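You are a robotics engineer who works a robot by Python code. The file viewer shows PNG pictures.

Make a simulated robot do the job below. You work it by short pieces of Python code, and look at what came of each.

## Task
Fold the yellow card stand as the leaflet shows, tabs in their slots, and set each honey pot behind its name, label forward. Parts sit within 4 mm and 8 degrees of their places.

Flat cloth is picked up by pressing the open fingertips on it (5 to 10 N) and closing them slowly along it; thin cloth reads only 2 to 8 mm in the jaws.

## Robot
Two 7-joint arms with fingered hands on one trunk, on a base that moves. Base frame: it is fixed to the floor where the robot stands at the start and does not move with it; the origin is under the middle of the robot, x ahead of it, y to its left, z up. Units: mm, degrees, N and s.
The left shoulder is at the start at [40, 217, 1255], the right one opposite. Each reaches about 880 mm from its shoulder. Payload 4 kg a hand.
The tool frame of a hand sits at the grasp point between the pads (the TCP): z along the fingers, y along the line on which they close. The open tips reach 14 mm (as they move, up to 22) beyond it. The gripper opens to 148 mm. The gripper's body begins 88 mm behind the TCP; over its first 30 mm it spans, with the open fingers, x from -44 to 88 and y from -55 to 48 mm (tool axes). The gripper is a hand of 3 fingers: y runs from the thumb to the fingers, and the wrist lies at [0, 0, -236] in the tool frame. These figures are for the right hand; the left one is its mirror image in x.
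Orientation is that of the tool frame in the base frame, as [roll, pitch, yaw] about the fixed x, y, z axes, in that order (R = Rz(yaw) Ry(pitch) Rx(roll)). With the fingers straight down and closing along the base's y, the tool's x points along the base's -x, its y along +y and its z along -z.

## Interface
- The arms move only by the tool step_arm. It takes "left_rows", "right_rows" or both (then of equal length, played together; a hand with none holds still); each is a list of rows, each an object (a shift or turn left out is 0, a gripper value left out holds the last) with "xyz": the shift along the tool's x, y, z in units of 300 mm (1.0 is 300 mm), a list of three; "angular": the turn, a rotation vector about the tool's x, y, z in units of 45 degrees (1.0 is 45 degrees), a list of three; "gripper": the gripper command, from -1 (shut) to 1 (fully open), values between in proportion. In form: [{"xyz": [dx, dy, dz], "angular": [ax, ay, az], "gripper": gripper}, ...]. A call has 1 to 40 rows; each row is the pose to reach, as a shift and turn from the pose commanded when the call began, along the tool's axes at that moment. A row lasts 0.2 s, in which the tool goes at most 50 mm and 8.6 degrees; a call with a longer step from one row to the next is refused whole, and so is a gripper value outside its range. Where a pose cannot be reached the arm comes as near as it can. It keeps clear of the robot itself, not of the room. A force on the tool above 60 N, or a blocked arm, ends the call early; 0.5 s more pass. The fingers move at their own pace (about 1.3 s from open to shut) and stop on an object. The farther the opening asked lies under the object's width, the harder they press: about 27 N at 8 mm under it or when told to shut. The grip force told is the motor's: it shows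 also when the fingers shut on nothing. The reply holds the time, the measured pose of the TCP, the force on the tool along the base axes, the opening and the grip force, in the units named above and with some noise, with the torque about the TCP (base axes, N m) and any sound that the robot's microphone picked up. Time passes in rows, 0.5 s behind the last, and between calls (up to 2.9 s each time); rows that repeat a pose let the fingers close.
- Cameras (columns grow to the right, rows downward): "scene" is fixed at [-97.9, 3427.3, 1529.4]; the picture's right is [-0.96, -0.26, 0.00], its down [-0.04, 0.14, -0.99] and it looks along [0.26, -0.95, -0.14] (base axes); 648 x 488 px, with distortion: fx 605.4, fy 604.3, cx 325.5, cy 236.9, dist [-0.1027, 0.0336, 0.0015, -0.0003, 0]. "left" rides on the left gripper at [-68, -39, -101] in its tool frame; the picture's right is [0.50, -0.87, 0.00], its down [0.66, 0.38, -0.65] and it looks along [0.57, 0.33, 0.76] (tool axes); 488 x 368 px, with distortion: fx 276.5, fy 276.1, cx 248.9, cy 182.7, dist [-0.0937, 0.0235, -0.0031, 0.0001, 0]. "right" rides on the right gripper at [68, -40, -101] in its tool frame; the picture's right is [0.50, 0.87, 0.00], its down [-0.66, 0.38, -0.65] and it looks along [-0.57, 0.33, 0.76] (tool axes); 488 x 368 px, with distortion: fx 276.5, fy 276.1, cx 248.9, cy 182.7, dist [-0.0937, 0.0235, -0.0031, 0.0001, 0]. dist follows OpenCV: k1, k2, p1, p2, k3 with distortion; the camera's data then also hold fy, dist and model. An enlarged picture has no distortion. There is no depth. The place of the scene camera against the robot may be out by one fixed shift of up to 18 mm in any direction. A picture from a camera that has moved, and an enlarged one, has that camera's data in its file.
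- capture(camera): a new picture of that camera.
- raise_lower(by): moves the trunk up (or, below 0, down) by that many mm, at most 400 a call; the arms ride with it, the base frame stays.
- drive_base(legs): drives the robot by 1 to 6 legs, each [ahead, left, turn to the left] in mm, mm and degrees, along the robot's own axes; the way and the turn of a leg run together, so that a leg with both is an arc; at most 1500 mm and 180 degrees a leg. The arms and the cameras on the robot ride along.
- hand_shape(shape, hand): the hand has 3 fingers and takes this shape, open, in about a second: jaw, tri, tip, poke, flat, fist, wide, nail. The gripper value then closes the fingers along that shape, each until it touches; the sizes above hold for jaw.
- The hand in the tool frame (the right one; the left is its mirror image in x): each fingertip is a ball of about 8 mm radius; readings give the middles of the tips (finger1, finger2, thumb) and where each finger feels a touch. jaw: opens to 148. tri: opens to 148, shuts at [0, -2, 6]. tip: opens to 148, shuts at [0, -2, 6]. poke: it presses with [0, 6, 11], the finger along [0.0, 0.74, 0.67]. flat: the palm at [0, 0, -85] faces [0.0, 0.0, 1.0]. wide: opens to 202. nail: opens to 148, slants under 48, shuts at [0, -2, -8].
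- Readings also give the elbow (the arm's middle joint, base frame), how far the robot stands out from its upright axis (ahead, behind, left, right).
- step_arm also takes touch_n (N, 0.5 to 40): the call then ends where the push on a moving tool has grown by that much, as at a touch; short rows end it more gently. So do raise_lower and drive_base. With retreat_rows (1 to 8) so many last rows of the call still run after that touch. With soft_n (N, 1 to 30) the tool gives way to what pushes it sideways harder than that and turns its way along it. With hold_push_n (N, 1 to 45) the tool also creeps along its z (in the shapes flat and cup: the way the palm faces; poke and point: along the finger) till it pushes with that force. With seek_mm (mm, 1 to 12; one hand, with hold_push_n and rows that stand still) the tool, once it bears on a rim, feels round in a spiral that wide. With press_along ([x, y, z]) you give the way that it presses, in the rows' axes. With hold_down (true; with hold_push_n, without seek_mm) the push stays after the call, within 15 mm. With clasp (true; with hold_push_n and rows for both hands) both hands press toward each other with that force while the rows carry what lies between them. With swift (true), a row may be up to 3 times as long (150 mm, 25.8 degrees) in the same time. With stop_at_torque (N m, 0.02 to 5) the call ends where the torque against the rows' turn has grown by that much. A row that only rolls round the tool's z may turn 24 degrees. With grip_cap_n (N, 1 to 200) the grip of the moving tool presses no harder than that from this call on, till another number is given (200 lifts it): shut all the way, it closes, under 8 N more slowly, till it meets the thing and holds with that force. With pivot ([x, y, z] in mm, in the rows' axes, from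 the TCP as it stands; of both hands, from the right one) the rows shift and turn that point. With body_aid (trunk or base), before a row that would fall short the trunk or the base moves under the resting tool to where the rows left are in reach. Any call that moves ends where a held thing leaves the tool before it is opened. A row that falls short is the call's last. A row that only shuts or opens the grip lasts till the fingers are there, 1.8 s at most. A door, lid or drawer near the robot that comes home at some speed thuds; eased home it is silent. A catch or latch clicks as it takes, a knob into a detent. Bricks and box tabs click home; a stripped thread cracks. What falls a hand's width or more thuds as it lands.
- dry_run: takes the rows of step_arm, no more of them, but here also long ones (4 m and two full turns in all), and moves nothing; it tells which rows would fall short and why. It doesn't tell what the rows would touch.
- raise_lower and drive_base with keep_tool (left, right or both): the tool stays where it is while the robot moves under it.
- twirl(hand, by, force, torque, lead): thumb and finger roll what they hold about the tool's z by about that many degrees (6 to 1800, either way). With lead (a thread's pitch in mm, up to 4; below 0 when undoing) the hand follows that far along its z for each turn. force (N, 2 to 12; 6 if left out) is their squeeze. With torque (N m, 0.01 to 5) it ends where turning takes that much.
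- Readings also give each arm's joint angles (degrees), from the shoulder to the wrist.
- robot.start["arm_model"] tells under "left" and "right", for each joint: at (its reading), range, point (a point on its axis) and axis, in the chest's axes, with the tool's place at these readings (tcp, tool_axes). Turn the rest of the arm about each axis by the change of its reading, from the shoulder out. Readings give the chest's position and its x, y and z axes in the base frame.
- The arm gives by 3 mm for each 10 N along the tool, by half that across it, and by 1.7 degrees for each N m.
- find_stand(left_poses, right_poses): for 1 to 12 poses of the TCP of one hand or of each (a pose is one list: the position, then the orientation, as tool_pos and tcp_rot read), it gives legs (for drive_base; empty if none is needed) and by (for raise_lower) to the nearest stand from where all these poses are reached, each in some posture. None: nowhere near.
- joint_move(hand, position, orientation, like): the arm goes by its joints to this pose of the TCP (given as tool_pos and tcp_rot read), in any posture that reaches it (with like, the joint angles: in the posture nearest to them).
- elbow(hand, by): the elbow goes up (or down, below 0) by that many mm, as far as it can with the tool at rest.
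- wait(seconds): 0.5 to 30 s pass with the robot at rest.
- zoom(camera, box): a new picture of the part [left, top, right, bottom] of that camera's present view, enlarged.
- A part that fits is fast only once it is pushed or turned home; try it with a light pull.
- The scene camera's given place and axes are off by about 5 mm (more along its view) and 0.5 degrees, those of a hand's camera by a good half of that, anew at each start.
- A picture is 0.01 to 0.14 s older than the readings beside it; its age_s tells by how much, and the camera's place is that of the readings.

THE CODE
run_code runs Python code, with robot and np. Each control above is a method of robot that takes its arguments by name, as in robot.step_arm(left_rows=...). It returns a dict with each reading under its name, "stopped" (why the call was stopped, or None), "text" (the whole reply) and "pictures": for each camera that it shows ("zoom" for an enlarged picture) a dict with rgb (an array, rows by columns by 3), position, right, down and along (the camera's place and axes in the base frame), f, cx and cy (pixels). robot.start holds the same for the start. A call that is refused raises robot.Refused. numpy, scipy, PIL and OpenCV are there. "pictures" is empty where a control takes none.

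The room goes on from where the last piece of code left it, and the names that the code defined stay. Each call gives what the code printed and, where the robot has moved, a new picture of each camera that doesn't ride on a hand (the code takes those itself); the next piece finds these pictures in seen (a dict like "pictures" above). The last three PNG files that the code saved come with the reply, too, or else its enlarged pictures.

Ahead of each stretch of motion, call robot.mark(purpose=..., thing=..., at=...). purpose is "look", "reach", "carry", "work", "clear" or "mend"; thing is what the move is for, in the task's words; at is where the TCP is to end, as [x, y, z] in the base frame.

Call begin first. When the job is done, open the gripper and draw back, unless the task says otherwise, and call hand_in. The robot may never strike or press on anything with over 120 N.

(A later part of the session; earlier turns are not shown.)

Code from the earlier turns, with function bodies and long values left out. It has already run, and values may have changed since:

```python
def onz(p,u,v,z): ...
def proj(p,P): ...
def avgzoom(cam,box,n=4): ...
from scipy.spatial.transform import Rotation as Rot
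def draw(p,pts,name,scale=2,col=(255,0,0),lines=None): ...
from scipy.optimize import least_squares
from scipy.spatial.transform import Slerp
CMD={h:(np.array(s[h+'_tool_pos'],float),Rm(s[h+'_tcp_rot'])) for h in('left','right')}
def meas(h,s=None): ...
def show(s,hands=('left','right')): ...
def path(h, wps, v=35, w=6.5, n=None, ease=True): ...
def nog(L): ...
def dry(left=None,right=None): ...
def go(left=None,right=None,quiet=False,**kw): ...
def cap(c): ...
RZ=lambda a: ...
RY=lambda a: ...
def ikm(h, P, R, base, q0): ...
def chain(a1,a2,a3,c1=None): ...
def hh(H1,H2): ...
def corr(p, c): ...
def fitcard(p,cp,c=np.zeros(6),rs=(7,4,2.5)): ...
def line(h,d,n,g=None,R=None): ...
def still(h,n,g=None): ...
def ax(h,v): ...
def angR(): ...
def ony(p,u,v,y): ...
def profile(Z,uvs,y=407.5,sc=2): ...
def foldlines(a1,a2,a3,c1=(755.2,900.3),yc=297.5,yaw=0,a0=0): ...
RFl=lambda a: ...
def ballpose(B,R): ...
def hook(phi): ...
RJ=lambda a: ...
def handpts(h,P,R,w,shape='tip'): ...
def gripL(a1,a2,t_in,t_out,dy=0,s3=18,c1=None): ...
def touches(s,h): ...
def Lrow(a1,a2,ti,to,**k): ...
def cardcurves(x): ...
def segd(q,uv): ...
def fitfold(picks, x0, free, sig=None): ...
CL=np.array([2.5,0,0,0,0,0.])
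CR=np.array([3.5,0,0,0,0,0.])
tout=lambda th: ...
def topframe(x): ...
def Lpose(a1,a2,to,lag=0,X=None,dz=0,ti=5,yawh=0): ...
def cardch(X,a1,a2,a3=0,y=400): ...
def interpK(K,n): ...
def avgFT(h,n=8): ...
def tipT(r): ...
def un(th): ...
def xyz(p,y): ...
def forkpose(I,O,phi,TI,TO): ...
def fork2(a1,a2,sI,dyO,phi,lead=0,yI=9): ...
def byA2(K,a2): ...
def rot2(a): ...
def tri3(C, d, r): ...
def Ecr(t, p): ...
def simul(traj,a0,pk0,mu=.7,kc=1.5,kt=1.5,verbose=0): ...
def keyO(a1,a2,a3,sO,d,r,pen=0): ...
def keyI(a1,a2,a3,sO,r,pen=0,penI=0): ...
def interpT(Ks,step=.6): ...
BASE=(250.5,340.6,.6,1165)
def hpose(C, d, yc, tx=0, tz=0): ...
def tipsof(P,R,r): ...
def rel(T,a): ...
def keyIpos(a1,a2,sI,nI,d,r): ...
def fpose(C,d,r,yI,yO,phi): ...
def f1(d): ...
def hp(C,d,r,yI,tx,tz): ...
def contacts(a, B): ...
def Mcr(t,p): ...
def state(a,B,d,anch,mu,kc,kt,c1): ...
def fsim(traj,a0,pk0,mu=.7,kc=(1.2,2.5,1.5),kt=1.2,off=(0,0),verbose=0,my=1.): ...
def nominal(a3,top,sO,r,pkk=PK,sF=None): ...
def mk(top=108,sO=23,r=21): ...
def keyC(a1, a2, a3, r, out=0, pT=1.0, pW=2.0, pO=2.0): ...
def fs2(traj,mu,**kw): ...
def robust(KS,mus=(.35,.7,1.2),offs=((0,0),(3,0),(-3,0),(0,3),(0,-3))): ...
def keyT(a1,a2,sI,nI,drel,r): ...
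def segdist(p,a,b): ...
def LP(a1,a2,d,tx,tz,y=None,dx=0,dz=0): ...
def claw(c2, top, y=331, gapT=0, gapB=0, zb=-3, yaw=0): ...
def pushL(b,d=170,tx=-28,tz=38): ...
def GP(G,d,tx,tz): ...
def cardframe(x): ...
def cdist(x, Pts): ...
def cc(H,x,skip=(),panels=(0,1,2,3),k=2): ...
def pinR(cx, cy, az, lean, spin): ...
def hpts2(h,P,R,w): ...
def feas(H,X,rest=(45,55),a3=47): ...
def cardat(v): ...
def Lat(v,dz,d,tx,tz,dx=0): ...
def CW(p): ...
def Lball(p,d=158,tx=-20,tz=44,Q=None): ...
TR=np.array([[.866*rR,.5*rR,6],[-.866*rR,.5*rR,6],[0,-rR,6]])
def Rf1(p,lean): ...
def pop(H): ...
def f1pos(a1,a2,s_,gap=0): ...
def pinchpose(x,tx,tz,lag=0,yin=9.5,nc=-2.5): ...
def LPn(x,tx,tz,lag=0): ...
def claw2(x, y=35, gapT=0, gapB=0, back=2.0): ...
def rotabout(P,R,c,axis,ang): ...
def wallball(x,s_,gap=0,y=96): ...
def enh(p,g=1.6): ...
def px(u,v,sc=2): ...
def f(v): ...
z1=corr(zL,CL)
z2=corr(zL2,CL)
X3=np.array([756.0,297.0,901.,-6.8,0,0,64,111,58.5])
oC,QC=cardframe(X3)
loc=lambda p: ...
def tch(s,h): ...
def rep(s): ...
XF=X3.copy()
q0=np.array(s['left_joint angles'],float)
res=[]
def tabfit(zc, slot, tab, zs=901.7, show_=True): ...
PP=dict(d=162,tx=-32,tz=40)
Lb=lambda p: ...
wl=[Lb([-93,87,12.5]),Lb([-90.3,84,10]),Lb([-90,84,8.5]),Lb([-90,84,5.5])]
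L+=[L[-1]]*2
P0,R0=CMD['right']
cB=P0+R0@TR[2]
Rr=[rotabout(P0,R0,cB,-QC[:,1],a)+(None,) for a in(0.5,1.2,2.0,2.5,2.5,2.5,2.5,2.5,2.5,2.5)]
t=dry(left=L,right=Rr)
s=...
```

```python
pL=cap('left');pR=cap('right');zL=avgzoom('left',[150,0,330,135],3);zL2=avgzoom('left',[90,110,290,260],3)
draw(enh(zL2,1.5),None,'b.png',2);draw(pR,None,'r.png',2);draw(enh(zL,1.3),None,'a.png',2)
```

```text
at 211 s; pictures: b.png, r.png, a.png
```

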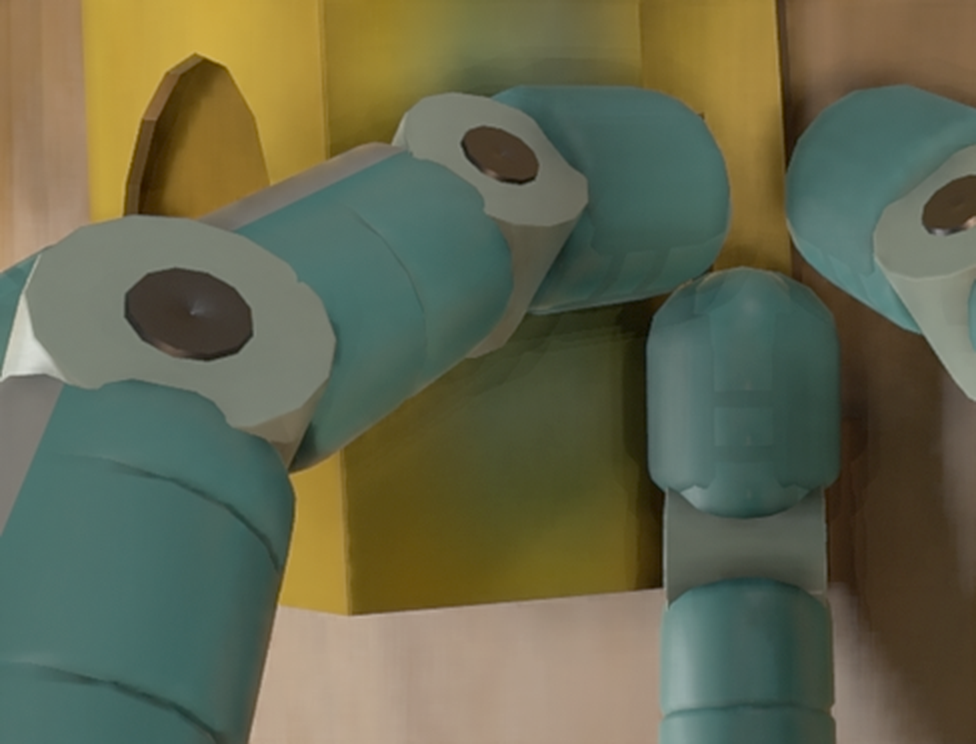

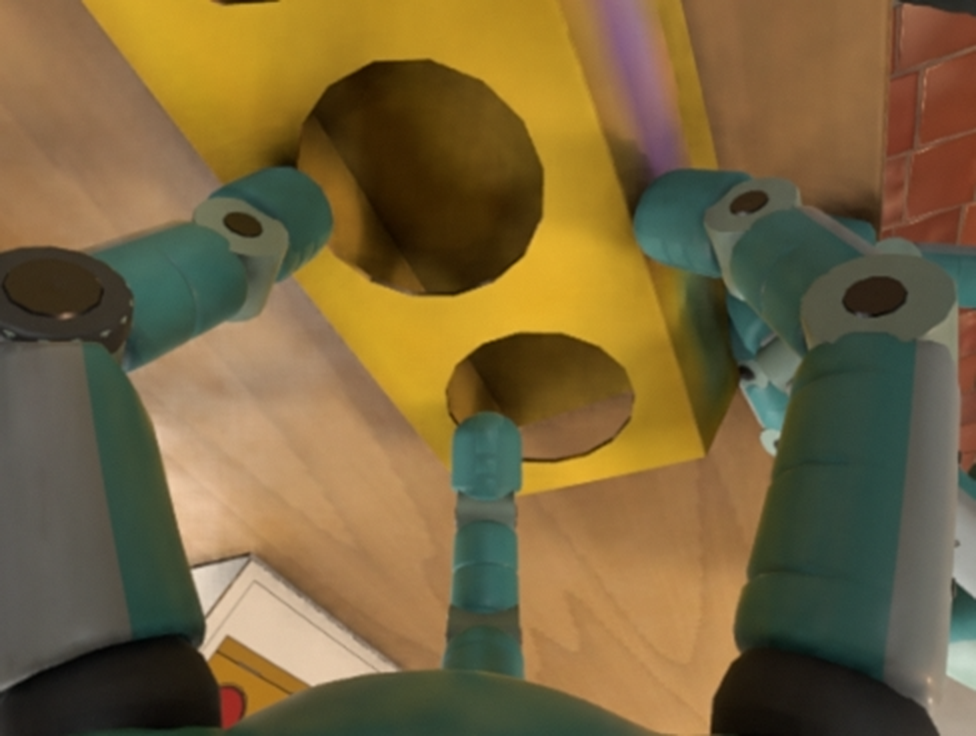

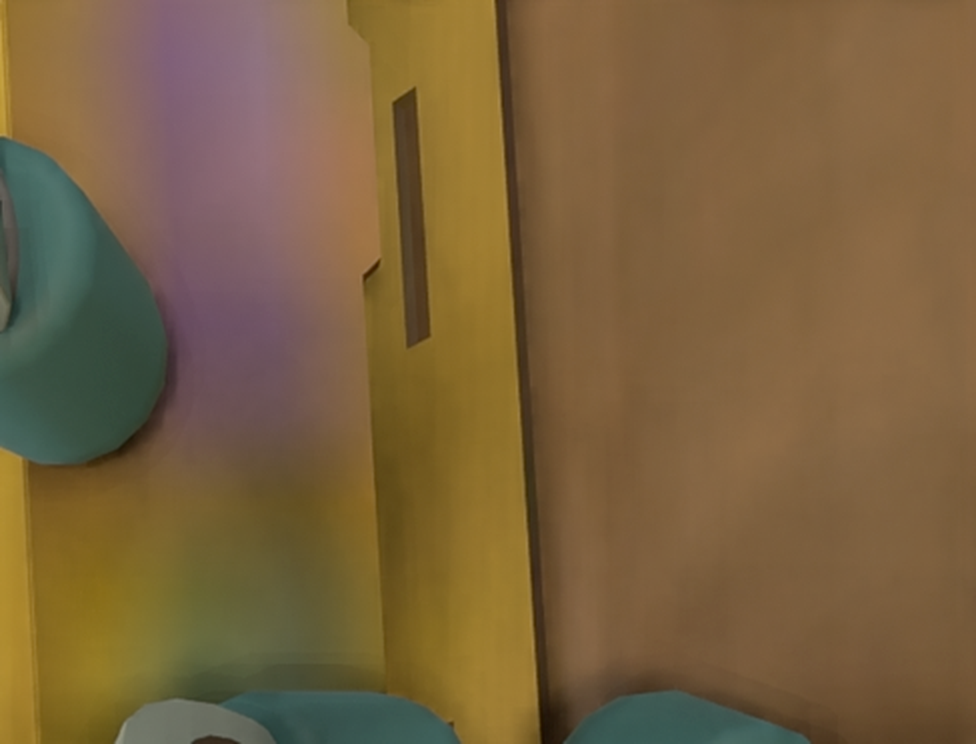

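```python
z1=corr(zL,CL);z2=corr(zL2,CL);pRc=corr(pR,CR)
PKL=[(z1,2,[('c0',496,0),('c0',540,744),('c3',7,0),('c3',35,740),('c4',347,0),('c4',364,280),('c4',385,690),('sM',392,102),('sM',415,87),('sM',431,337),('sM',407,348)]),
 (z2,2,[('c0',776,0),('c0',790,270),('c3',322,0),('c3+tL',349,615),('tL',282,605),('fL',662,587),('c4',639,0),('c2',82,0),('c2',93,222),('hL',196,54),('hL',143,120),('hL',125,210),('hL',224,68),('hL',268,180)])]
PKR=[(pRc,2,[('hM',425,60),('hM',544,185),('hM',432,295),('hM',298,160),('hL',550,333),('hL',634,400),('hL',545,462),('hL',447,397),('c2',85,0),('c2',218,182),('c2',298,283),('c2',450,468),('tL',522,494),('tL+c3',705,456),('c3',560,0),('c3',655,285),('c1',316,120),('c1',422,290),('bL',632,392),('bL',530,428),('hR',245,3),('c0',680,0),('c0',718,168),('fL',738,385)])]
def fits(PKL,PKR,x0):
    out={}
    for nm,PK in(('L',PKL),('R',PKR),('LR',PKL+PKR)):
        if not PK: continue
        x,r=fitfold(PK,x0,[0,1,3,6,7,8]);print(nm,x.round(1),np.sqrt((r**2).mean()).round(2),'top',(x[6]+x[7]).round(1),'c4',chain(*x[6:],(0,0))[3].round(1))
        x,r=fitfold(PK,x0,[0,1,2,3,4,5,6,7,8],sig=[20,20,2,10,1,1,20,20,20]);print(nm,x.round(1),np.sqrt((r**2).mean()).round(2),'top',(x[6]+x[7]).round(1),'c4',chain(*x[6:],(0,0))[3].round(1))
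        out[nm]=x
    return out
F=fits(PKL,PKR,X3)
tabfit(z1,[(392,102),(415,87),(431,337),(407,348)],[(368,42),(380,259),(349,25),(363,278)])
print([loc(onz(z1,*px(*a),901.7)) for a in[(496,0),(540,744)]],[loc(onz(z2,*px(*a),901.7)) for a in[(776,0),(790,270)]])
```

```text
L [759.2 294.9 901.   -7.4   0.    0.   69.4 102.5  57.4] 1.8 top 171.9 c4 [-90.1  17.3]
L [757.3 296.  904.3  -7.1   0.3   0.6  62.3 110.9  55.6] 0.52 top 173.2 c4 [-86.9  14.1]
R [755.3 293.3 901.   -7.8   0.    0.   61.4 111.6  59.6] 0.76 top 173.1 c4 [-84.7  12.6]
R [755.1 293.3 901.4  -7.9   0.1   0.6  60.3 112.5  59.1] 0.62 top 172.8 c4 [-84.5  12.9]
LR [757.5 292.8 901.   -8.2   0.    0.   66.1 105.9  62.4] 2.47 top 172.0 c4 [-86.1  14.7]
LR [756.1 293.  902.3  -8.5  -0.3  -0.4  64.2 108.5  61.7] 1.92 top 172.8 c4 [-85.2  13.1]
slot [array([-76.1, -16.2,   0.7]), array([-79.8, -16.1,   0.7]), array([-79.7,  12.4,   0.7]), array([-75.9,  12.2,   0.7])] tab tip x,z,hw / root [-5.8 11.  11.5 -4.5 12.3 13.5] [-0.5  0.   0.5 -0.  -0.5  0.   0.5 -0. ]
[array([-92.2, -19.2,   0.7]), array([-91.2,  60.1,   0.7])] [array([-91.6,  44.8,   0.7]), array([-90.9,  75.7,   0.7])]
at 211 s; pictures: none, as the robot has not moved
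```

```python
def pose_piv(R0,ct,cw,yaw,pts,zs):
    # keep tool point ct at world cw, turn by yaw about z, tilt so that the tool points pts stand at heights zs (card frame)
    def mk(v):
        R=RZ(yaw)@Rot.from_rotvec([v[0],v[1],0]).as_matrix()@R0;return cw-R@ct,R
    def f(v):
        P,R=mk(v);return [(P+R@p)[2]-901-z for p,z in zip(pts,zs)]
    return mk(least_squares(f,[0,0]).x)+(None,)
P0,R0=CMD['right'];ct=np.array([4.8,-50.,13.6]);cw=P0+R0@ct+[0,0,-.6]
wr=[pose_piv(R0,ct,cw,y,TR[:2],z) for y,z in((-2,(49,42.5)),(-11,(51,43)),(-19.5,(49,43)),(-20,(41.5,42.5)))]
for w_ in wr: print([loc(w_[0]+w_[1]@t) for t in TR],hh(handpts('left',*meas('left'),8),handpts('right',*w_[:2],76)))
Rr=nog(path('right',wr,v=5,w=3.5));Rr+=[Rr[-1]]*2;print(len(Rr))
t=dry(right=Rr)
if 'every row' in t:
    robot.mark(purpose='mend',thing='hold on the top of the card stand',at=[float(a) for a in wr[-1][0]])
    s=go(right=Rr);show(s,['left']);rep(s)
    pL=cap('left');pR=cap('right')
    draw(enh(pL,1.3),None,'l.png',2);draw(pR,None,'r.png',2)
```

```text
[array([-66.9,  29.7,  49. ]), array([-0.4, 73. , 42.5]), array([ 3.3, -6.5, 38.5])] (35.7, 'fB2', 'fA2')
[array([-59.1,  39.5,  51. ]), array([13.2, 71.9, 43. ]), array([ 4.3, -7.1, 38.5])] (32.9, 'fB1', 'fA2')
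[array([-51.3,  47.9,  49. ]), array([25.2, 69.2, 43. ]), array([ 4.8, -7.7, 38.6])] (32.5, 'fB1', 'fA2')
[array([-52. ,  49.1,  41.5]), array([25. , 69.4, 42.5]), array([ 4.1, -7.4, 38.8])] (27.3, 'fB1', 'fA1')
13
every row is in reach
right fingertips at the last pose, as now bent (base frame): [[709.0, 350.0, 944.0], [787.0, 361.0, 945.0], [758.0, 286.0, 941.0]]
t 214.1 stopped: None
  right pos [753.3, 333.2, 951.7] rot [177.1, 0.3, -172.2] F [1.4, -1.1, 3.6] M [0.03, 0.09, 0.03] w 76.0 gf 0.0
    tips [[38.5, 22.1, 5.9], [-38.9, 23.4, 5.3], [-0.1, -47.3, 6.1]] q [97.1, 15.4, -96.4, 90.9, -113.2, 99.2, 126.9]
  > left_mean force: [-1.01, 0.21, 8.21]
  > left_touch: [-, [17.7, 5.5, 11.0], -]
  > right_mean force: [0.91, -0.54, 3.04]
  > right_touch: [[41.8, 18.0, 15.3], -, -]
  > right joints allow a turn about the tool's z of: [70.0, -300.0]
t 214.1 stopped: None
  left pos [666.3, 388.2, 919.2] rot [150.9, 48.9, 79.0] F [-1.4, 1.1, 7.5] M [0.0, -0.1, 0.07] w 8.1 gf 0.1
    tips [[-10.2, 5.7, 6.4], [10.0, 6.0, 5.7], [0.4, -13.1, 6.1]] q [41.4, 46.6, -53.5, 134.9, -140.9, 64.4, -120.7]
  > left_mean force: [-1.01, 0.21, 8.21]
  > left_touch: [-, [17.7, 5.5, 11.0], -]
  > right_mean force: [0.91, -0.54, 3.04]
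  > right_touch: [[41.8, 18.0, 15.3], -, -]
  > right joints allow a turn about the tool's z of: [70.0, -300.0]
left [array([-92.4,  70.5,  24. ]), array([-91.5,  84.4,   9.3]), array([-109. ,   72. ,   10.2])] touch [None, array([-89.3,  85.6,   0.3]), None]
  cmd-meas [ 1.4 -0.6 -3.3] [ 0.3  0.3 -0.4]
right [array([-49.8,  47.6,  45.7]), array([24.7, 68.3, 46.8]), array([ 5. , -9.8, 42.2])] touch [array([-52.1,  43.2,  36.1]), None, None]
  cmd-meas [-0.6  1.2 -3.8] [ 0.2 -0.4 -0.2]
at 214 s; pictures: scene, l.png, r.png
```

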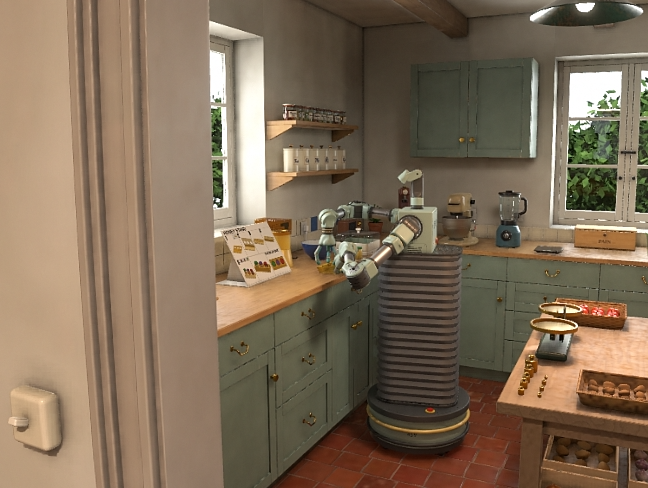

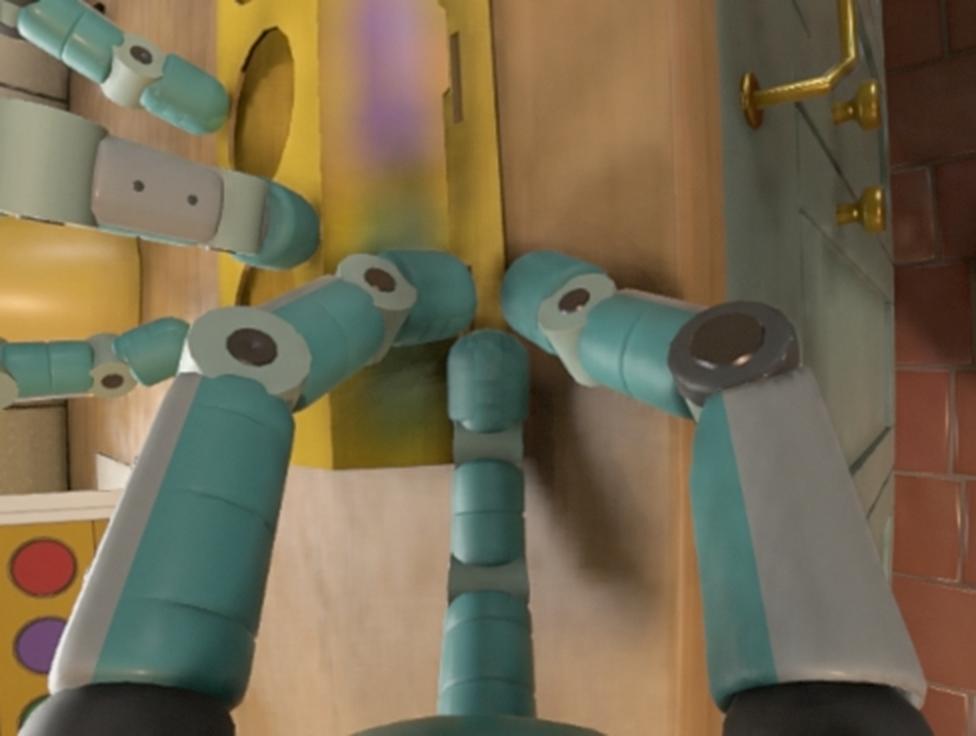

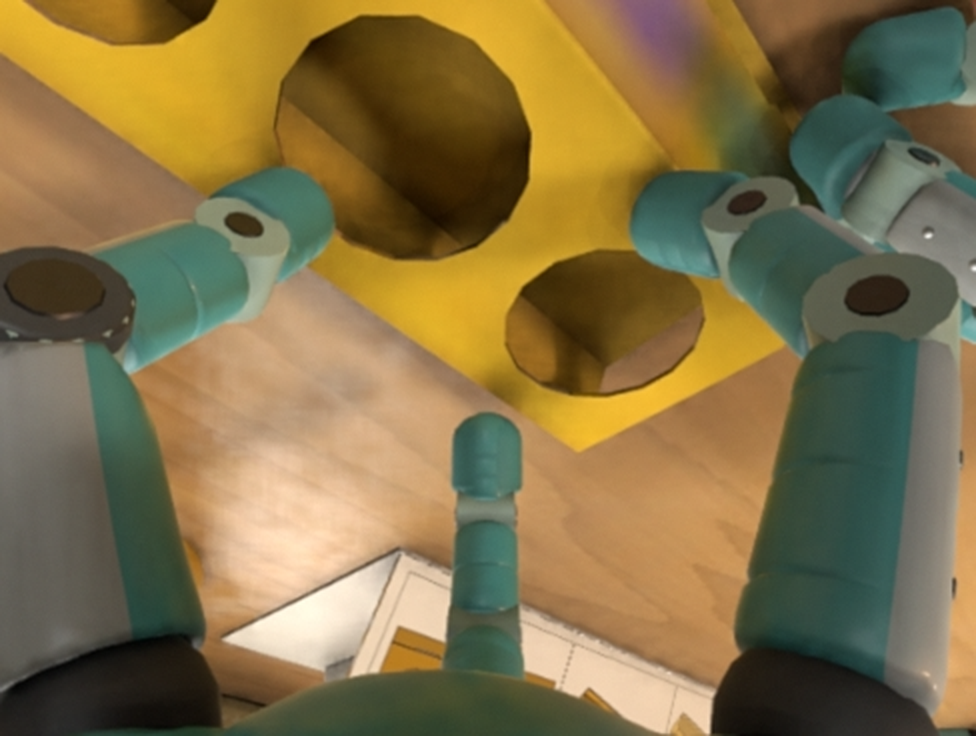

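```python
pL=cap('left');pR=cap('right');zL=avgzoom('left',[150,0,330,135],3);zL2=avgzoom('left',[90,110,290,260],3)
draw(enh(zL2,1.5),None,'b.png',2);draw(pR,None,'r.png',2);draw(enh(zL,1.3),None,'a.png',2)
```

```text
at 214 s; pictures: b.png, r.png, a.png
```

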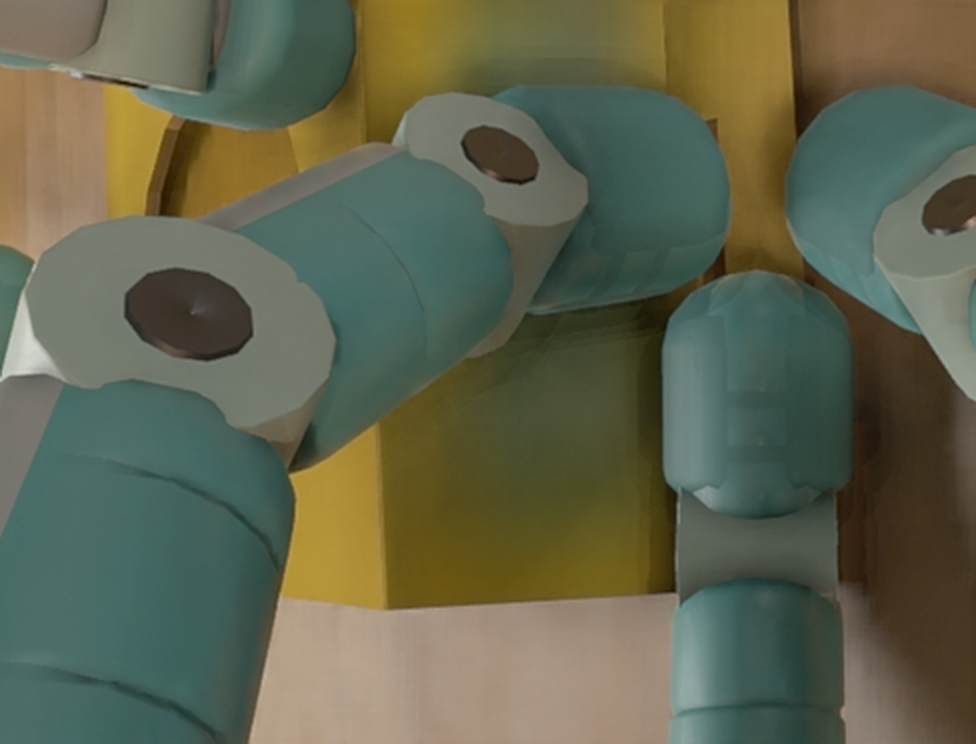

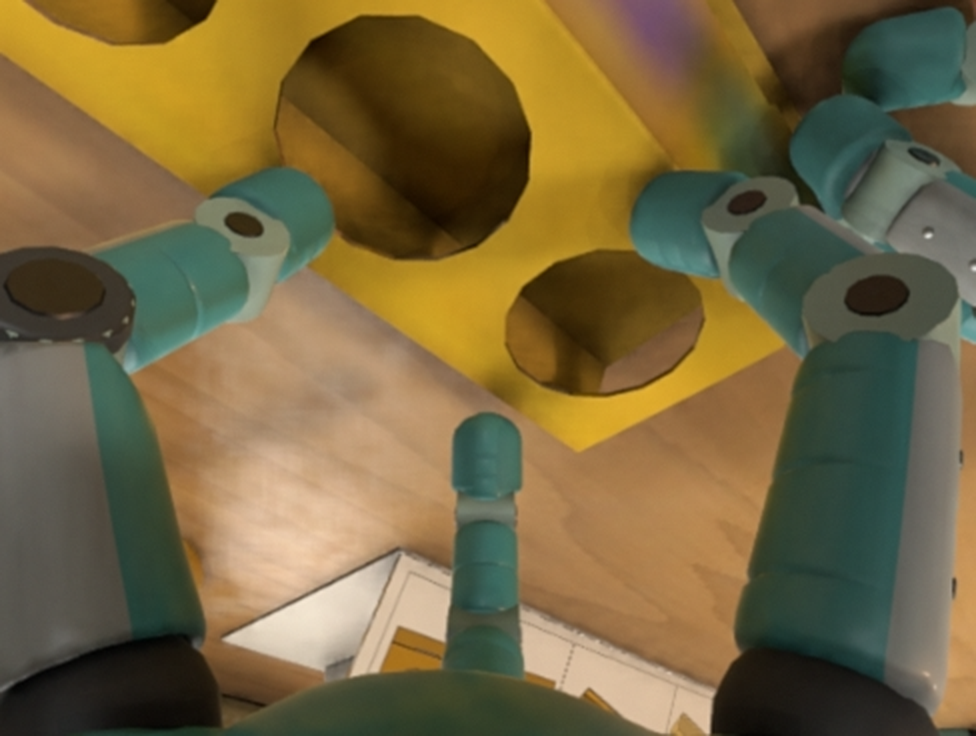

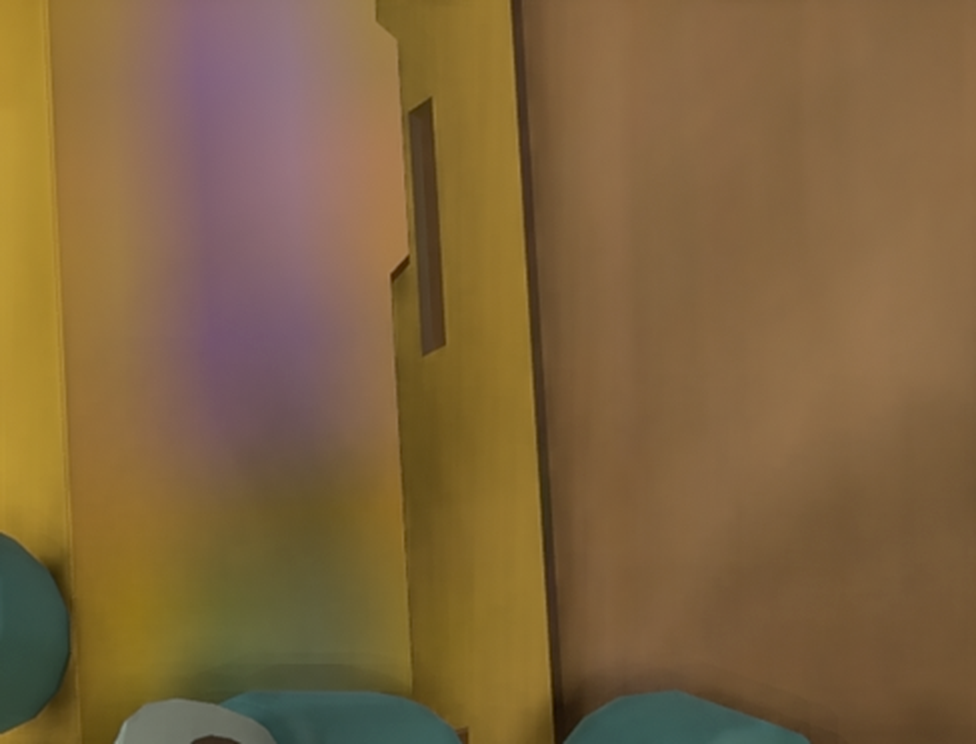

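```python
z1=corr(zL,CL);z2=corr(zL2,CL);pRc=corr(pR,CR)
PKL=[(z1,2,[('c0',511,0),('c0',554,744),('c3',48,0),('c3',80,740),('c4',376,0),('c4',391,280),('c4',412,690),('sM',409,112),('sM',432,97),('sM',446,345),('sM',423,356),('sL',467,728)]),
 (z2,2,[('c0',788,0),('c0',802,275),('c3',358,0),('c3+tL',387,608),('tL',284,597),('fL',675,593),('c4',664,0),('c2',104,90),('c2',108,218),('hL',172,117),('hL',146,200),('hL',288,130),('hL',298,170),('sL',717,119),('sL',723,272)])]
PKR=[(pRc,2,[('hM',385,15),('hM',531,150),('hM',420,259),('hM',274,130),('hL',600,250),('hL',705,315),('hL',600,396),('hL',505,330),('c2',0,55),('c2',200,190),('c2',310,270),('c2+tL',579,451),('tL',783,348),('c3',545,0),('c3',675,168),('c1',285,97),('c1',440,228),('c1+bL',605,368),('bL',700,306),('hR',130,44),('hR',200,22),('hR',50,12),('c0',732,0),('c0',790,100)])]
F=fits(PKL,PKR,X3)
tabfit(z1,[(409,112),(432,97),(446,345),(423,356)],[(397,39),(409,254),(377,21),(391,274)])
print([loc(onz(z1,*px(*a),901.7)) for a in[(511,0),(554,744)]],[loc(onz(z2,*px(*a),901.7)) for a in[(788,0),(802,275)]])
for k in 'LR':
    C=cardcurves(F[k]);print(k,[(n,loc(C[n][12]),loc(C[n][22])) for n in('c1','c2','c3','c4')])
```

```text
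L [759.2 295.7 901.   -7.5   0.    0.   70.8 102.4  39.9] 1.52 top 173.3 c4 [-97.1  22.5]
L [757.3 297.  904.5  -7.4   0.    0.8  60.  114.6  46.7] 0.44 top 174.6 c4 [-89.   14.4]
R [754.6 293.7 901.   -7.9   0.    0.   56.  117.5  58.5] 1.16 top 173.5 c4 [-82.4  10.6]
R [754.3 293.5 902.2  -8.   -0.4   0.4  55.4 118.2  58.5] 1.16 top 173.6 c4 [-82.2  10.2]
LR [757.5 293.3 901.   -8.3   0.    0.   62.6 111.1  44.2] 3.03 top 173.7 c4 [-91.3  17.8]
LR [754.6 293.4 903.3  -8.7  -0.9  -1.1  58.6 116.4  46.3] 2.21 top 174.9 c4 [-88.3  13.6]
slot [array([-76.4, -14.6,   0.7]), array([-80.1, -14.5,   0.7]), array([-79.8,  13.9,   0.7]), array([-76.2,  13.8,   0.7])] tab tip x,z,hw / root [-8.3 11.7 11.4 -6.9 13.  13.4] [-0.4  0.   0.4 -0.  -0.4  0.   0.4 -0. ]
[array([-92.4, -18.9,   0.7]), array([-91.4,  61.1,   0.7])] [array([-91.7,  45.7,   0.7]), array([-91. ,  77.4,   0.7])]
L [('c1', array([1.3, 0.1, 3.5]), array([ 2.3, 91.8,  3.5])), ('c2', array([17.2, -0. , 31.9]), array([18.2, 91.6, 32. ])), ('c3', array([-63.7,   0.8,  38.4]), array([-62.7,  92.5,  38.4])), ('c4', array([-87.8,   1.1,  16.6]), array([-86.8,  92.7,  16.6]))]
R [('c1', array([-1.2, -3.7,  1.2]), array([ 0.7, 87.9,  0.6])), ('c2', array([17.1, -3.9, 28.1]), array([19.1, 87.7, 27.5])), ('c3', array([-63.6,  -2.2,  36.7]), array([-61.7,  89.5,  36.1])), ('c4', array([-83.4,  -1.9,  10.9]), array([-81.5,  89.7,  10.3]))]
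at 214 s; pictures: none, as the robot has not moved
```

```python
Pm,Rm_=meas('right');CMD['right']=(Pm+np.array([-.3,.4,-1.3]),CMD['right'][1])
def TRr(r): return np.array([[.866*r,.5*r,6],[-.866*r,.5*r,6],[0,-r,6]])
P0,R0=CMD['right'];f1=P0+R0@TRr(46)[0];print(loc(f1))
def clawF(f1,r,zb,yaw):
    # finger1 at world f1, back tips at height zb (card), the line of the back tips turned by yaw from X3's y
    lean=np.degrees(np.arcsin((f1[2]-901-zb)/(1.5*r)))
    for sg in(1,-1):
        R=QC@RZ(yaw)@RJ(sg*lean);P=f1-R@TRr(r)[0]
        if abs((P+R@TRr(r)[1])[2]-901-zb)<.05: return P,R
Pa,Ra=clawF(f1+[0,0,.3],53,43,-1);Pb,Rb=clawF(f1+[0,0,.7],53,34,-1)
sl_=Slerp([0,1],Rot.from_matrix(np.array([R0,Ra])))
Rr=[]
for u,w_ in((.12,76),(.32,79.5),(.55,83),(.78,86.5),(.95,90)):
    R=sl_(u).as_matrix();Rr.append((f1+[0,0,.3*u]-R@TRr(w_/2+8)[0],R,None if w_==76 else w_))
for zb in(42,39,36,34,34,34):
    Rr.append(clawF(f1+[0,0,.7],53,zb,-1)+(None,))
wlast=76
for P,R,w_ in Rr:
    wlast=w_ or wlast;print(wlast,[loc(P+R@t) for t in TRr(wlast/2+8)])
print(hh(handpts('left',*meas('left'),8),handpts('right',Pb,Rb,90)))
t=dry(right=Rr)
if 'every row' in t:
    robot.mark(purpose='work',thing='back wall of the card stand',at=[float(a) for a in Pb])
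    s=go(right=Rr);show(s,['left']);rep(s);rR=53.;TR=TRr(rR)
    pL=cap('left');pR=cap('right')
    draw(enh(pL,1.3),None,'l.png',2);draw(pR,None,'r.png',2)
```

```text
[-51.7  48.3  44. ]
76 [array([-51.7,  48.3,  44. ]), array([24.7, 70.9, 44.8]), array([ 6.1, -6.5, 41.5])]
79.5 [array([-51.7,  48.3,  44.1]), array([26.3, 75.7, 44.5]), array([11. , -5.5, 41.9])]
83 [array([-51.7,  48.3,  44.1]), array([27.5, 81.3, 44.1]), array([16.4, -3.7, 42.3])]
86.5 [array([-51.7,  48.3,  44.2]), array([28.2, 87.1, 43.6]), array([21.8, -1.5, 42.7])]
90 [array([-51.7,  48.3,  44.3]), array([29.1, 91.8, 43.1]), array([26.4,  0.1, 42.9])]
90 [array([-51.7,  48.3,  44.7]), array([28.5, 92.8, 42. ]), array([26.9,  1.1, 42. ])]
90 [array([-51.7,  48.3,  44.7]), array([28.4, 92.8, 39. ]), array([26.8,  1.1, 39. ])]
90 [array([-51.7,  48.3,  44.7]), array([28.1, 92.9, 36. ]), array([26.5,  1.1, 36. ])]
90 [array([-51.7,  48.3,  44.7]), array([27.9, 92.9, 34. ]), array([26.3,  1.1, 34. ])]
90 [array([-51.7,  48.3,  44.7]), array([27.9, 92.9, 34. ]), array([26.3,  1.1, 34. ])]
90 [array([-51.7,  48.3,  44.7]), array([27.9, 92.9, 34. ]), array([26.3,  1.1, 34. ])]
(30.8, 'fB2', 'fA2')
every row is in reach
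right fingertips at the last pose, as now bent (base frame): [[717.0, 349.0, 944.0], [789.0, 379.0, 934.0], [779.0, 299.0, 934.0]]
t 216.9 stopped: None
  right pos [761.3, 342.7, 945.5] rot [176.0, -7.0, -157.8] F [-0.7, 0.1, 0.7] M [0.02, 0.02, 0.06] w 91.0 gf 0.1
    tips [[48.0, 28.0, 6.6], [-46.3, 25.7, 5.8], [0.2, -52.6, 5.8]] q [97.3, 9.6, -99.7, 76.8, -105.7, 103.4, 101.4]
  > left_mean force: [-0.62, -0.38, 8.83]
  > left_touch: [-, [17.4, 4.4, 9.9], -]
  > right_mean force: [-0.74, 0.03, 1.43]
  > right_touch: [[47.9, 30.9, 13.8], [-42.9, 27.3, 11.9], [3.1, -51.8, 11.1]]
  > right joints allow a turn about the tool's z of: [100.0, -270.0]
t 216.9 stopped: None
  left pos [666.3, 388.0, 919.6] rot [150.8, 48.9, 78.9] F [-0.5, 0.6, 8.4] M [0.01, -0.1, 0.02] w 8.2 gf 0.0
    tips [[-10.2, 5.7, 6.4], [10.0, 6.0, 5.7], [0.4, -13.1, 6.1]] q [41.5, 46.6, -53.5, 134.9, -140.9, 64.4, -120.8]
  > left_mean force: [-0.62, -0.38, 8.83]
  > left_touch: [-, [17.4, 4.4, 9.9], -]
  > right_mean force: [-0.74, 0.03, 1.43]
  > right_touch: [[47.9, 30.9, 13.8], [-42.9, 27.3, 11.9], [3.1, -51.8, 11.1]]
  > right joints allow a turn about the tool's z of: [100.0, -270.0]
left [array([-92.4,  70.3,  24.4]), array([-91.5,  84.2,   9.7]), array([-108.9,   71.8,   10.6])] touch [None, array([-90.7,  85.7,   1.2]), None]
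  cmd-meas [ 1.4 -0.4 -3.7] [ 0.4  0.3 -0.4]
right [array([-56.1,  47.5,  45.8]), array([27. , 90.8, 34.9]), array([23.9, -0.2, 35.1])] touch [array([-58.3,  50. ,  38.8]), array([22.4, 90.6, 29.4]), array([20.3, -0.9, 30.3])]
  cmd-meas [ 1.9  1.2 -1. ] [ 0.2 -0.3 -0.2]
at 217 s; pictures: scene, l.png, r.png
```

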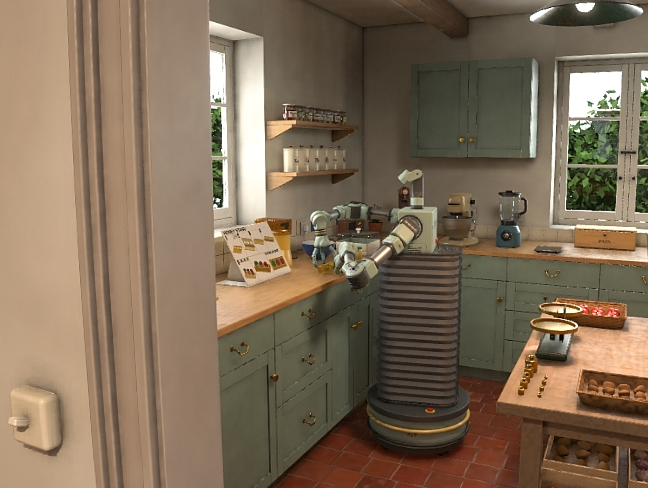

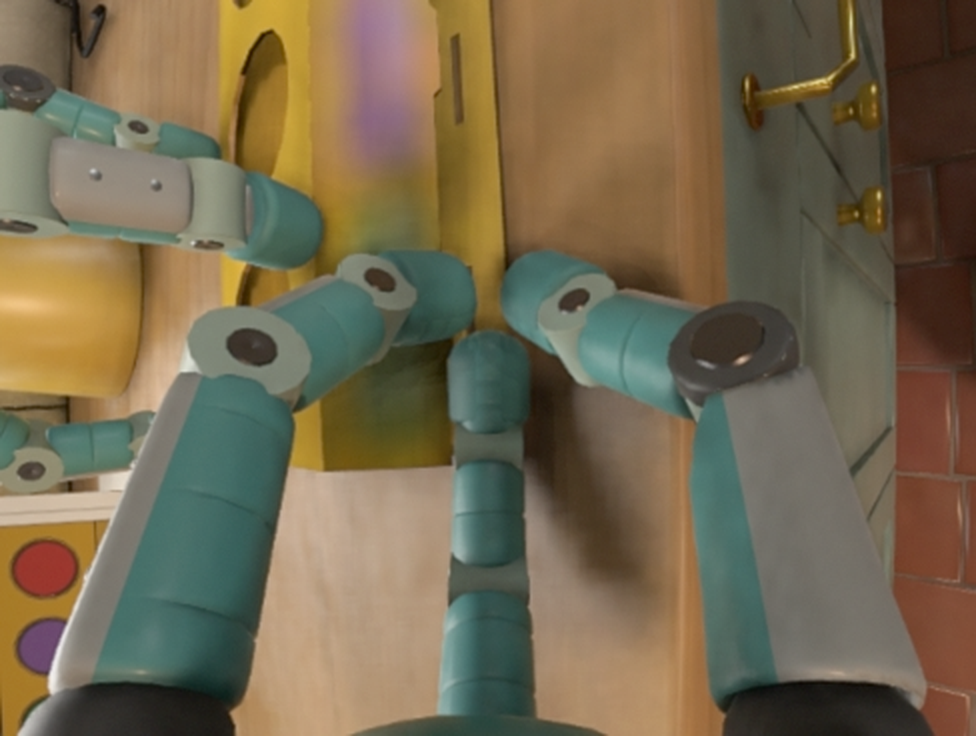

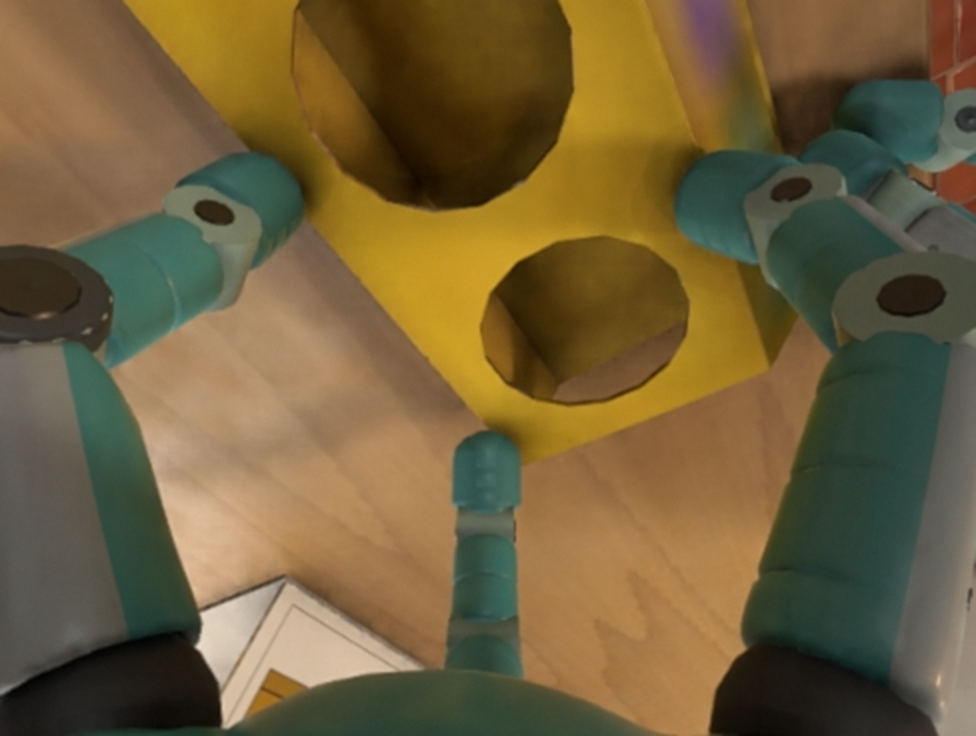

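```python
pL=cap('left');pR=cap('right');zL=avgzoom('left',[150,0,330,135],3);zL2=avgzoom('left',[90,110,290,260],3)
draw(enh(zL2,1.5),None,'b.png',2);draw(pR,None,'r.png',2);draw(enh(zL,1.3),None,'a.png',2)
```

```text
at 217 s; pictures: b.png, r.png, a.png
```

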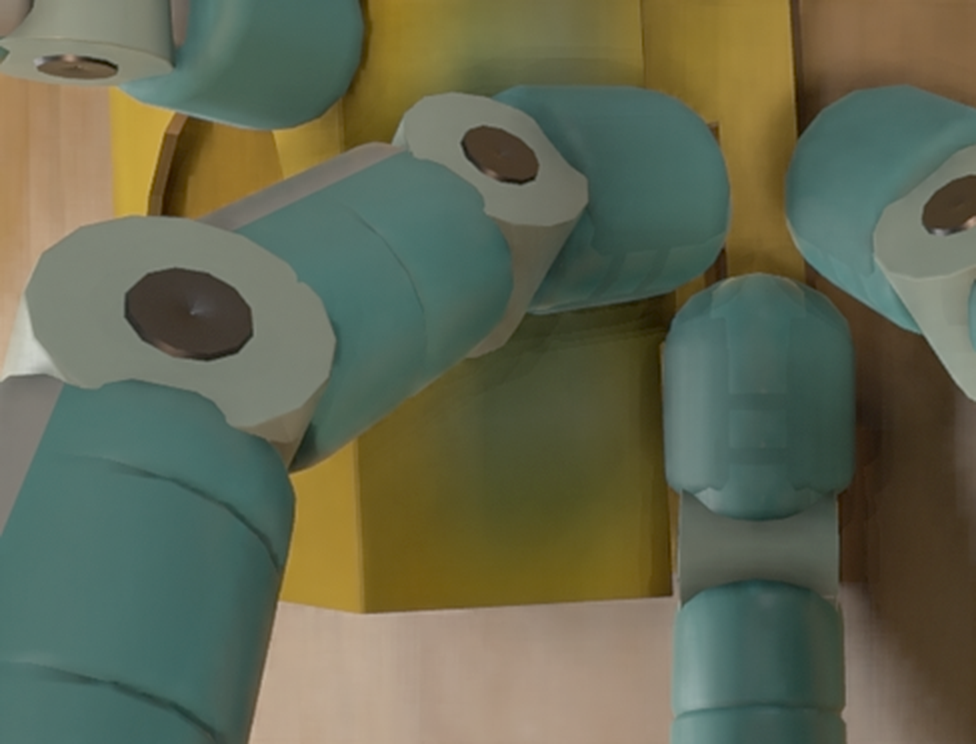

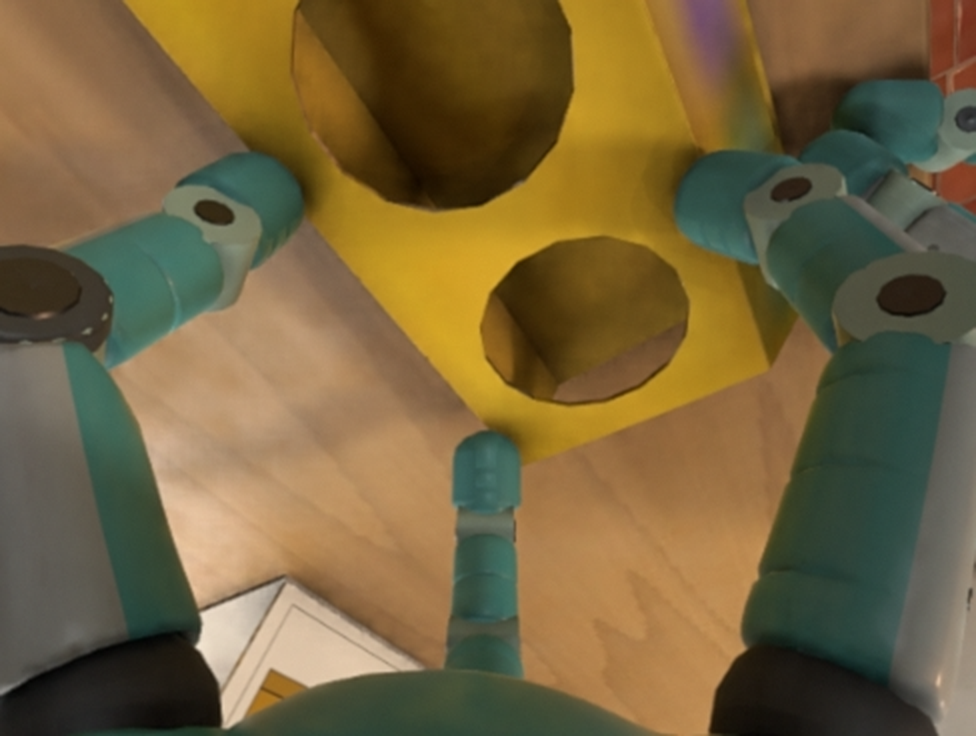

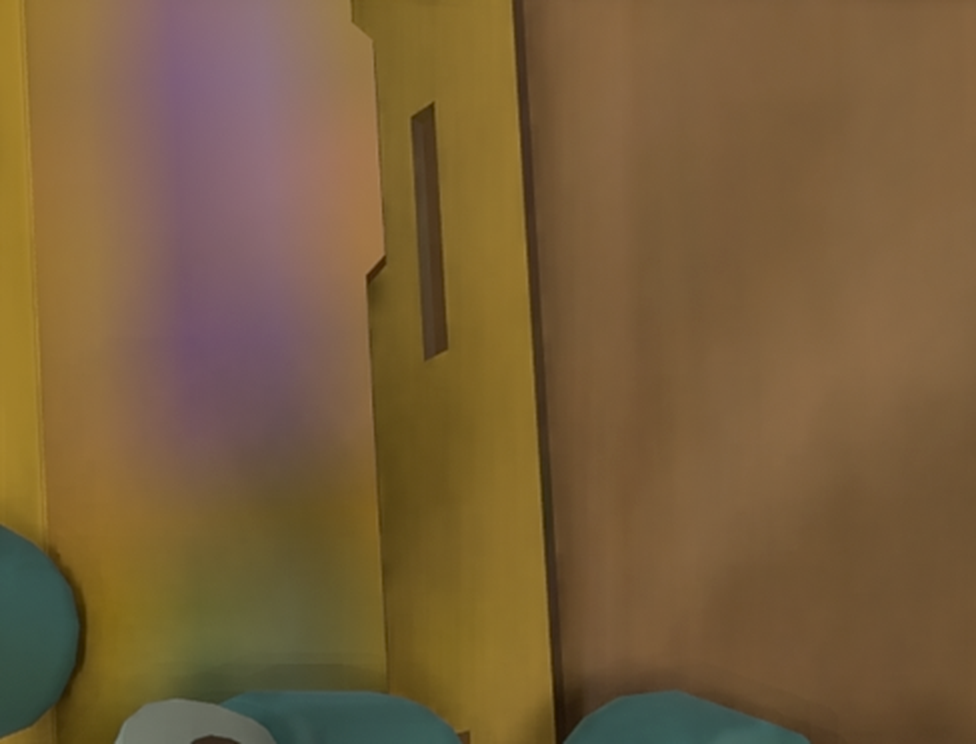

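```python
z1=corr(zL,CL);z2=corr(zL2,CL);pRc=corr(pR,CR)
PKL=[(z1,2,[('c0',513,0),('c0',555,744),('c3',23,0),('c3',57,740),('c4',351,0),('c4',366,280),('c4',387,690),('sM',411,117),('sM',435,101),('sM',448,349),('sM',425,360),('sL',469,731)]),
 (z2,2,[('c0',790,0),('c0',804,275),('c3',342,120),('c3+tL',363,612),('tL',282,602),('fL+c4',672,596),('c4',640,0),('c2',109,90),('c2',115,218),('hL',175,115),('hL',148,200),('hL',274,130),('hL',282,178),('sL',718,122),('sL',725,275)])]
PKR=[(pRc,2,[('hM',574,80),('hM',440,211),('hM',291,70),('hM',350,180),('hM',528,180),('hL',595,237),('hL',689,310),('hL',575,404),('hL',481,320),('c2',123,0),('c2',245,150),('c2',308,220),('c2',488,430),('tL',525,464),('tL+c3',767,371),('c3',645,0),('c3',697,148),('c1',298,10),('c1',420,190),('c1+bL',558,385),('bL',680,325),('c0',745,0),('c0',783,150),('fL',795,322)])]
F=fits(PKL,PKR,F['L'])
tabfit(z1,[(411,117),(435,101),(448,349),(425,360)],[(373,39),(384,255),(352,22),(366,276)])
print([loc(onz(z1,*px(*a),901.7)) for a in[(513,0),(555,744)]],[loc(onz(z2,*px(*a),901.7)) for a in[(790,0),(804,275)]])
for k in 'LR':
    C=cardcurves(F[k]);print(k,[(n,loc(C[n][12]),loc(C[n][22])) for n in('c1','c2','c3','c4')])
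```

```text
L [757.5 296.9 904.5  -7.4   0.    0.8  56.6 116.   47.3] 0.32 top 172.6 c4 [-87.5  16.8]
L [757.3 296.9 904.8  -7.6  -0.1   0.9  55.7 117.   48.5] 0.27 top 172.7 c4 [-86.6  15.8]
R [753.3 293.1 904.5  -8.4   0.    0.8  50.3 123.3  45.2] 1.52 top 173.5 c4 [-85.2  13.9]
R [753.7 293.1 903.2  -8.2  -0.6   1.4  50.3 121.3  46.3] 0.63 top 171.5 c4 [-85.2  17.1]
LR [754.6 292.8 904.5  -9.1   0.    0.8  53.  119.3  49.6] 2.73 top 172.4 c4 [-85.   15.1]
LR [754.9 292.8 903.2  -8.8  -0.9  -1.1  55.7 117.2  50.2] 2.37 top 172.8 c4 [-85.9  14.9]
slot [array([-76.2, -14.6,   0.7]), array([-80. , -14.6,   0.7]), array([-79.6,  13.9,   0.7]), array([-76. ,  13.7,   0.7])] tab tip x,z,hw / root [-6.9 14.1 11.4 -5.3 15.4 13.4] [-0.6  0.   0.6 -0.  -0.4  0.   0.4 -0. ]
[array([-92.3, -19.5,   0.7]), array([-91.1,  60.7,   0.7])] [array([-91.5,  45.3,   0.7]), array([-90.8,  77.1,   0.7])]
L [('c1', array([1.3, 0. , 3.8]), array([ 2.5, 91.7,  3.6])), ('c2', array([19.3, -0.2, 31. ]), array([20.5, 91.5, 30.8])), ('c3', array([-61.4,   0.9,  40.1]), array([-60.2,  92.6,  39.9])), ('c4', array([-85.5,   1.2,  18.3]), array([-84.3,  92.9,  18.1]))]
R [('c1', array([-1.8, -4.1,  2.2]), array([ 0.4, 87.5,  1.2])), ('c2', array([18.4, -4.4, 27.7]), array([20.7, 87.3, 26.8])), ('c3', array([-62.2,  -2.3,  37.7]), array([-59.9,  89.4,  36.8])), ('c4', array([-87.4,  -1.8,  17.2]), array([-85.1,  89.8,  16.3]))]
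at 217 s; pictures: none, as the robot has not moved
```

```python
wr=[clawF(CW([-49,48.3,44.7]),53,34,-1.3)+(None,),clawF(CW([-47.7,48.3,43.5]),53,31.5,-1.3)+(None,),clawF(CW([-47.5,48.3,38]),53,30.5,-1.3)+(None,)]
Rr=nog(path('right',wr,v=2.2,w=1.6));Rr+=[Rr[-1]]*2;print(len(Rr))
robot.mark(purpose='work',thing='top of the card stand',at=[float(a) for a in wr[-1][0]])
s=go(right=Rr);show(s,['left']);rep(s)
```

```text
8
t 219.1 stopped: None
  right pos [767.5, 342.8, 940.0] rot [177.1, -4.9, -158.1] F [-0.5, 1.2, 1.7] M [-0.03, 0.02, 0.01] w 89.2 gf 0.5
    tips [[48.0, 28.0, 6.6], [-44.0, 24.9, 6.2], [0.5, -52.4, 5.8]] q [97.1, 9.9, -99.8, 78.2, -107.5, 101.6, 103.7]
  > left_mean force: [-0.89, 0.51, 9.03]
  > left_touch: [-, [18.3, 4.4, 10.7], -]
  > right_mean force: [0.12, -0.16, 2.72]
  > right_touch: [[49.2, 30.9, 14.8], [-40.7, 27.5, 12.0], [3.2, -49.7, 10.9]]
  > right joints allow a turn about the tool's z of: [70.0, -270.0]
t 219.1 stopped: None
  left pos [666.3, 387.8, 919.5] rot [150.8, 48.9, 78.9] F [-1.2, -1.0, 8.5] M [0.04, -0.11, 0.0] w 8.7 gf 0.2
    tips [[-10.2, 5.7, 6.4], [11.4, 5.3, 6.3], [0.4, -13.1, 6.1]] q [41.5, 46.6, -53.5, 134.9, -140.8, 64.4, -120.8]
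  > left_mean force: [-0.89, 0.51, 9.03]
  > left_touch: [-, [18.3, 4.4, 10.7], -]
  > right_mean force: [0.12, -0.16, 2.72]
  > right_touch: [[49.2, 30.9, 14.8], [-40.7, 27.5, 12.0], [3.2, -49.7, 10.9]]
  > right joints allow a turn about the tool's z of: [70.0, -270.0]
left [array([-92.4,  70.1,  24.3]), array([-91.7,  84.2,   8. ]), array([-108.9,   71.6,   10.5])] touch [None, array([-90.2,  85.4,   0. ]), None]
  cmd-meas [ 1.4 -0.2 -3.6] [ 0.4  0.3 -0.4]
right [array([-49.9,  48.5,  37.9]), array([32. , 89.8, 30.3]), array([29.9,  0.6, 30.6])] touch [array([-53.1,  50.5,  30. ]), array([27.3, 90.5, 25. ]), array([25.8,  1.7, 25.9])]
  cmd-meas [-0.2  0.3 -0. ] [ 0.2 -0.2 -0.1]
at 219 s; pictures: scene
```

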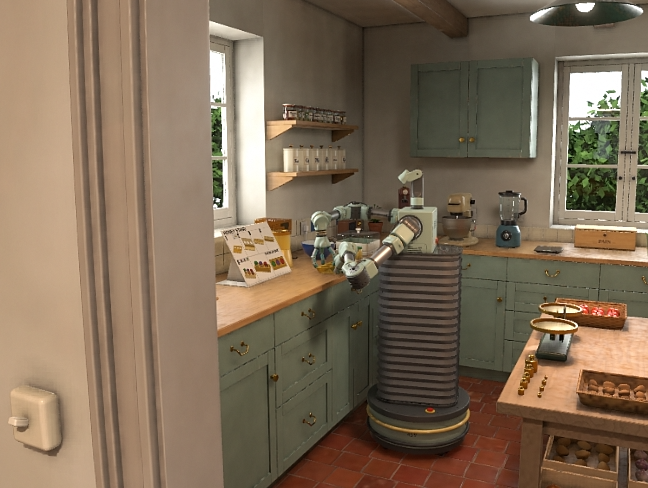

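```python
def look():
    global pL,pR,zL,zL2,z1,z2,pRc
    pL=cap('left');pR=cap('right');zL=avgzoom('left',[150,0,330,135],3);zL2=avgzoom('left',[90,110,290,260],3)
    z1=corr(zL,CL);z2=corr(zL2,CL);pRc=corr(pR,CR)
    draw(enh(zL2,1.5),None,'b.png',2);draw(pR,None,'r.png',2);draw(enh(zL,1.3),None,'a.png',2)
look()
```

```text
at 219 s; pictures: b.png, r.png, a.png
```

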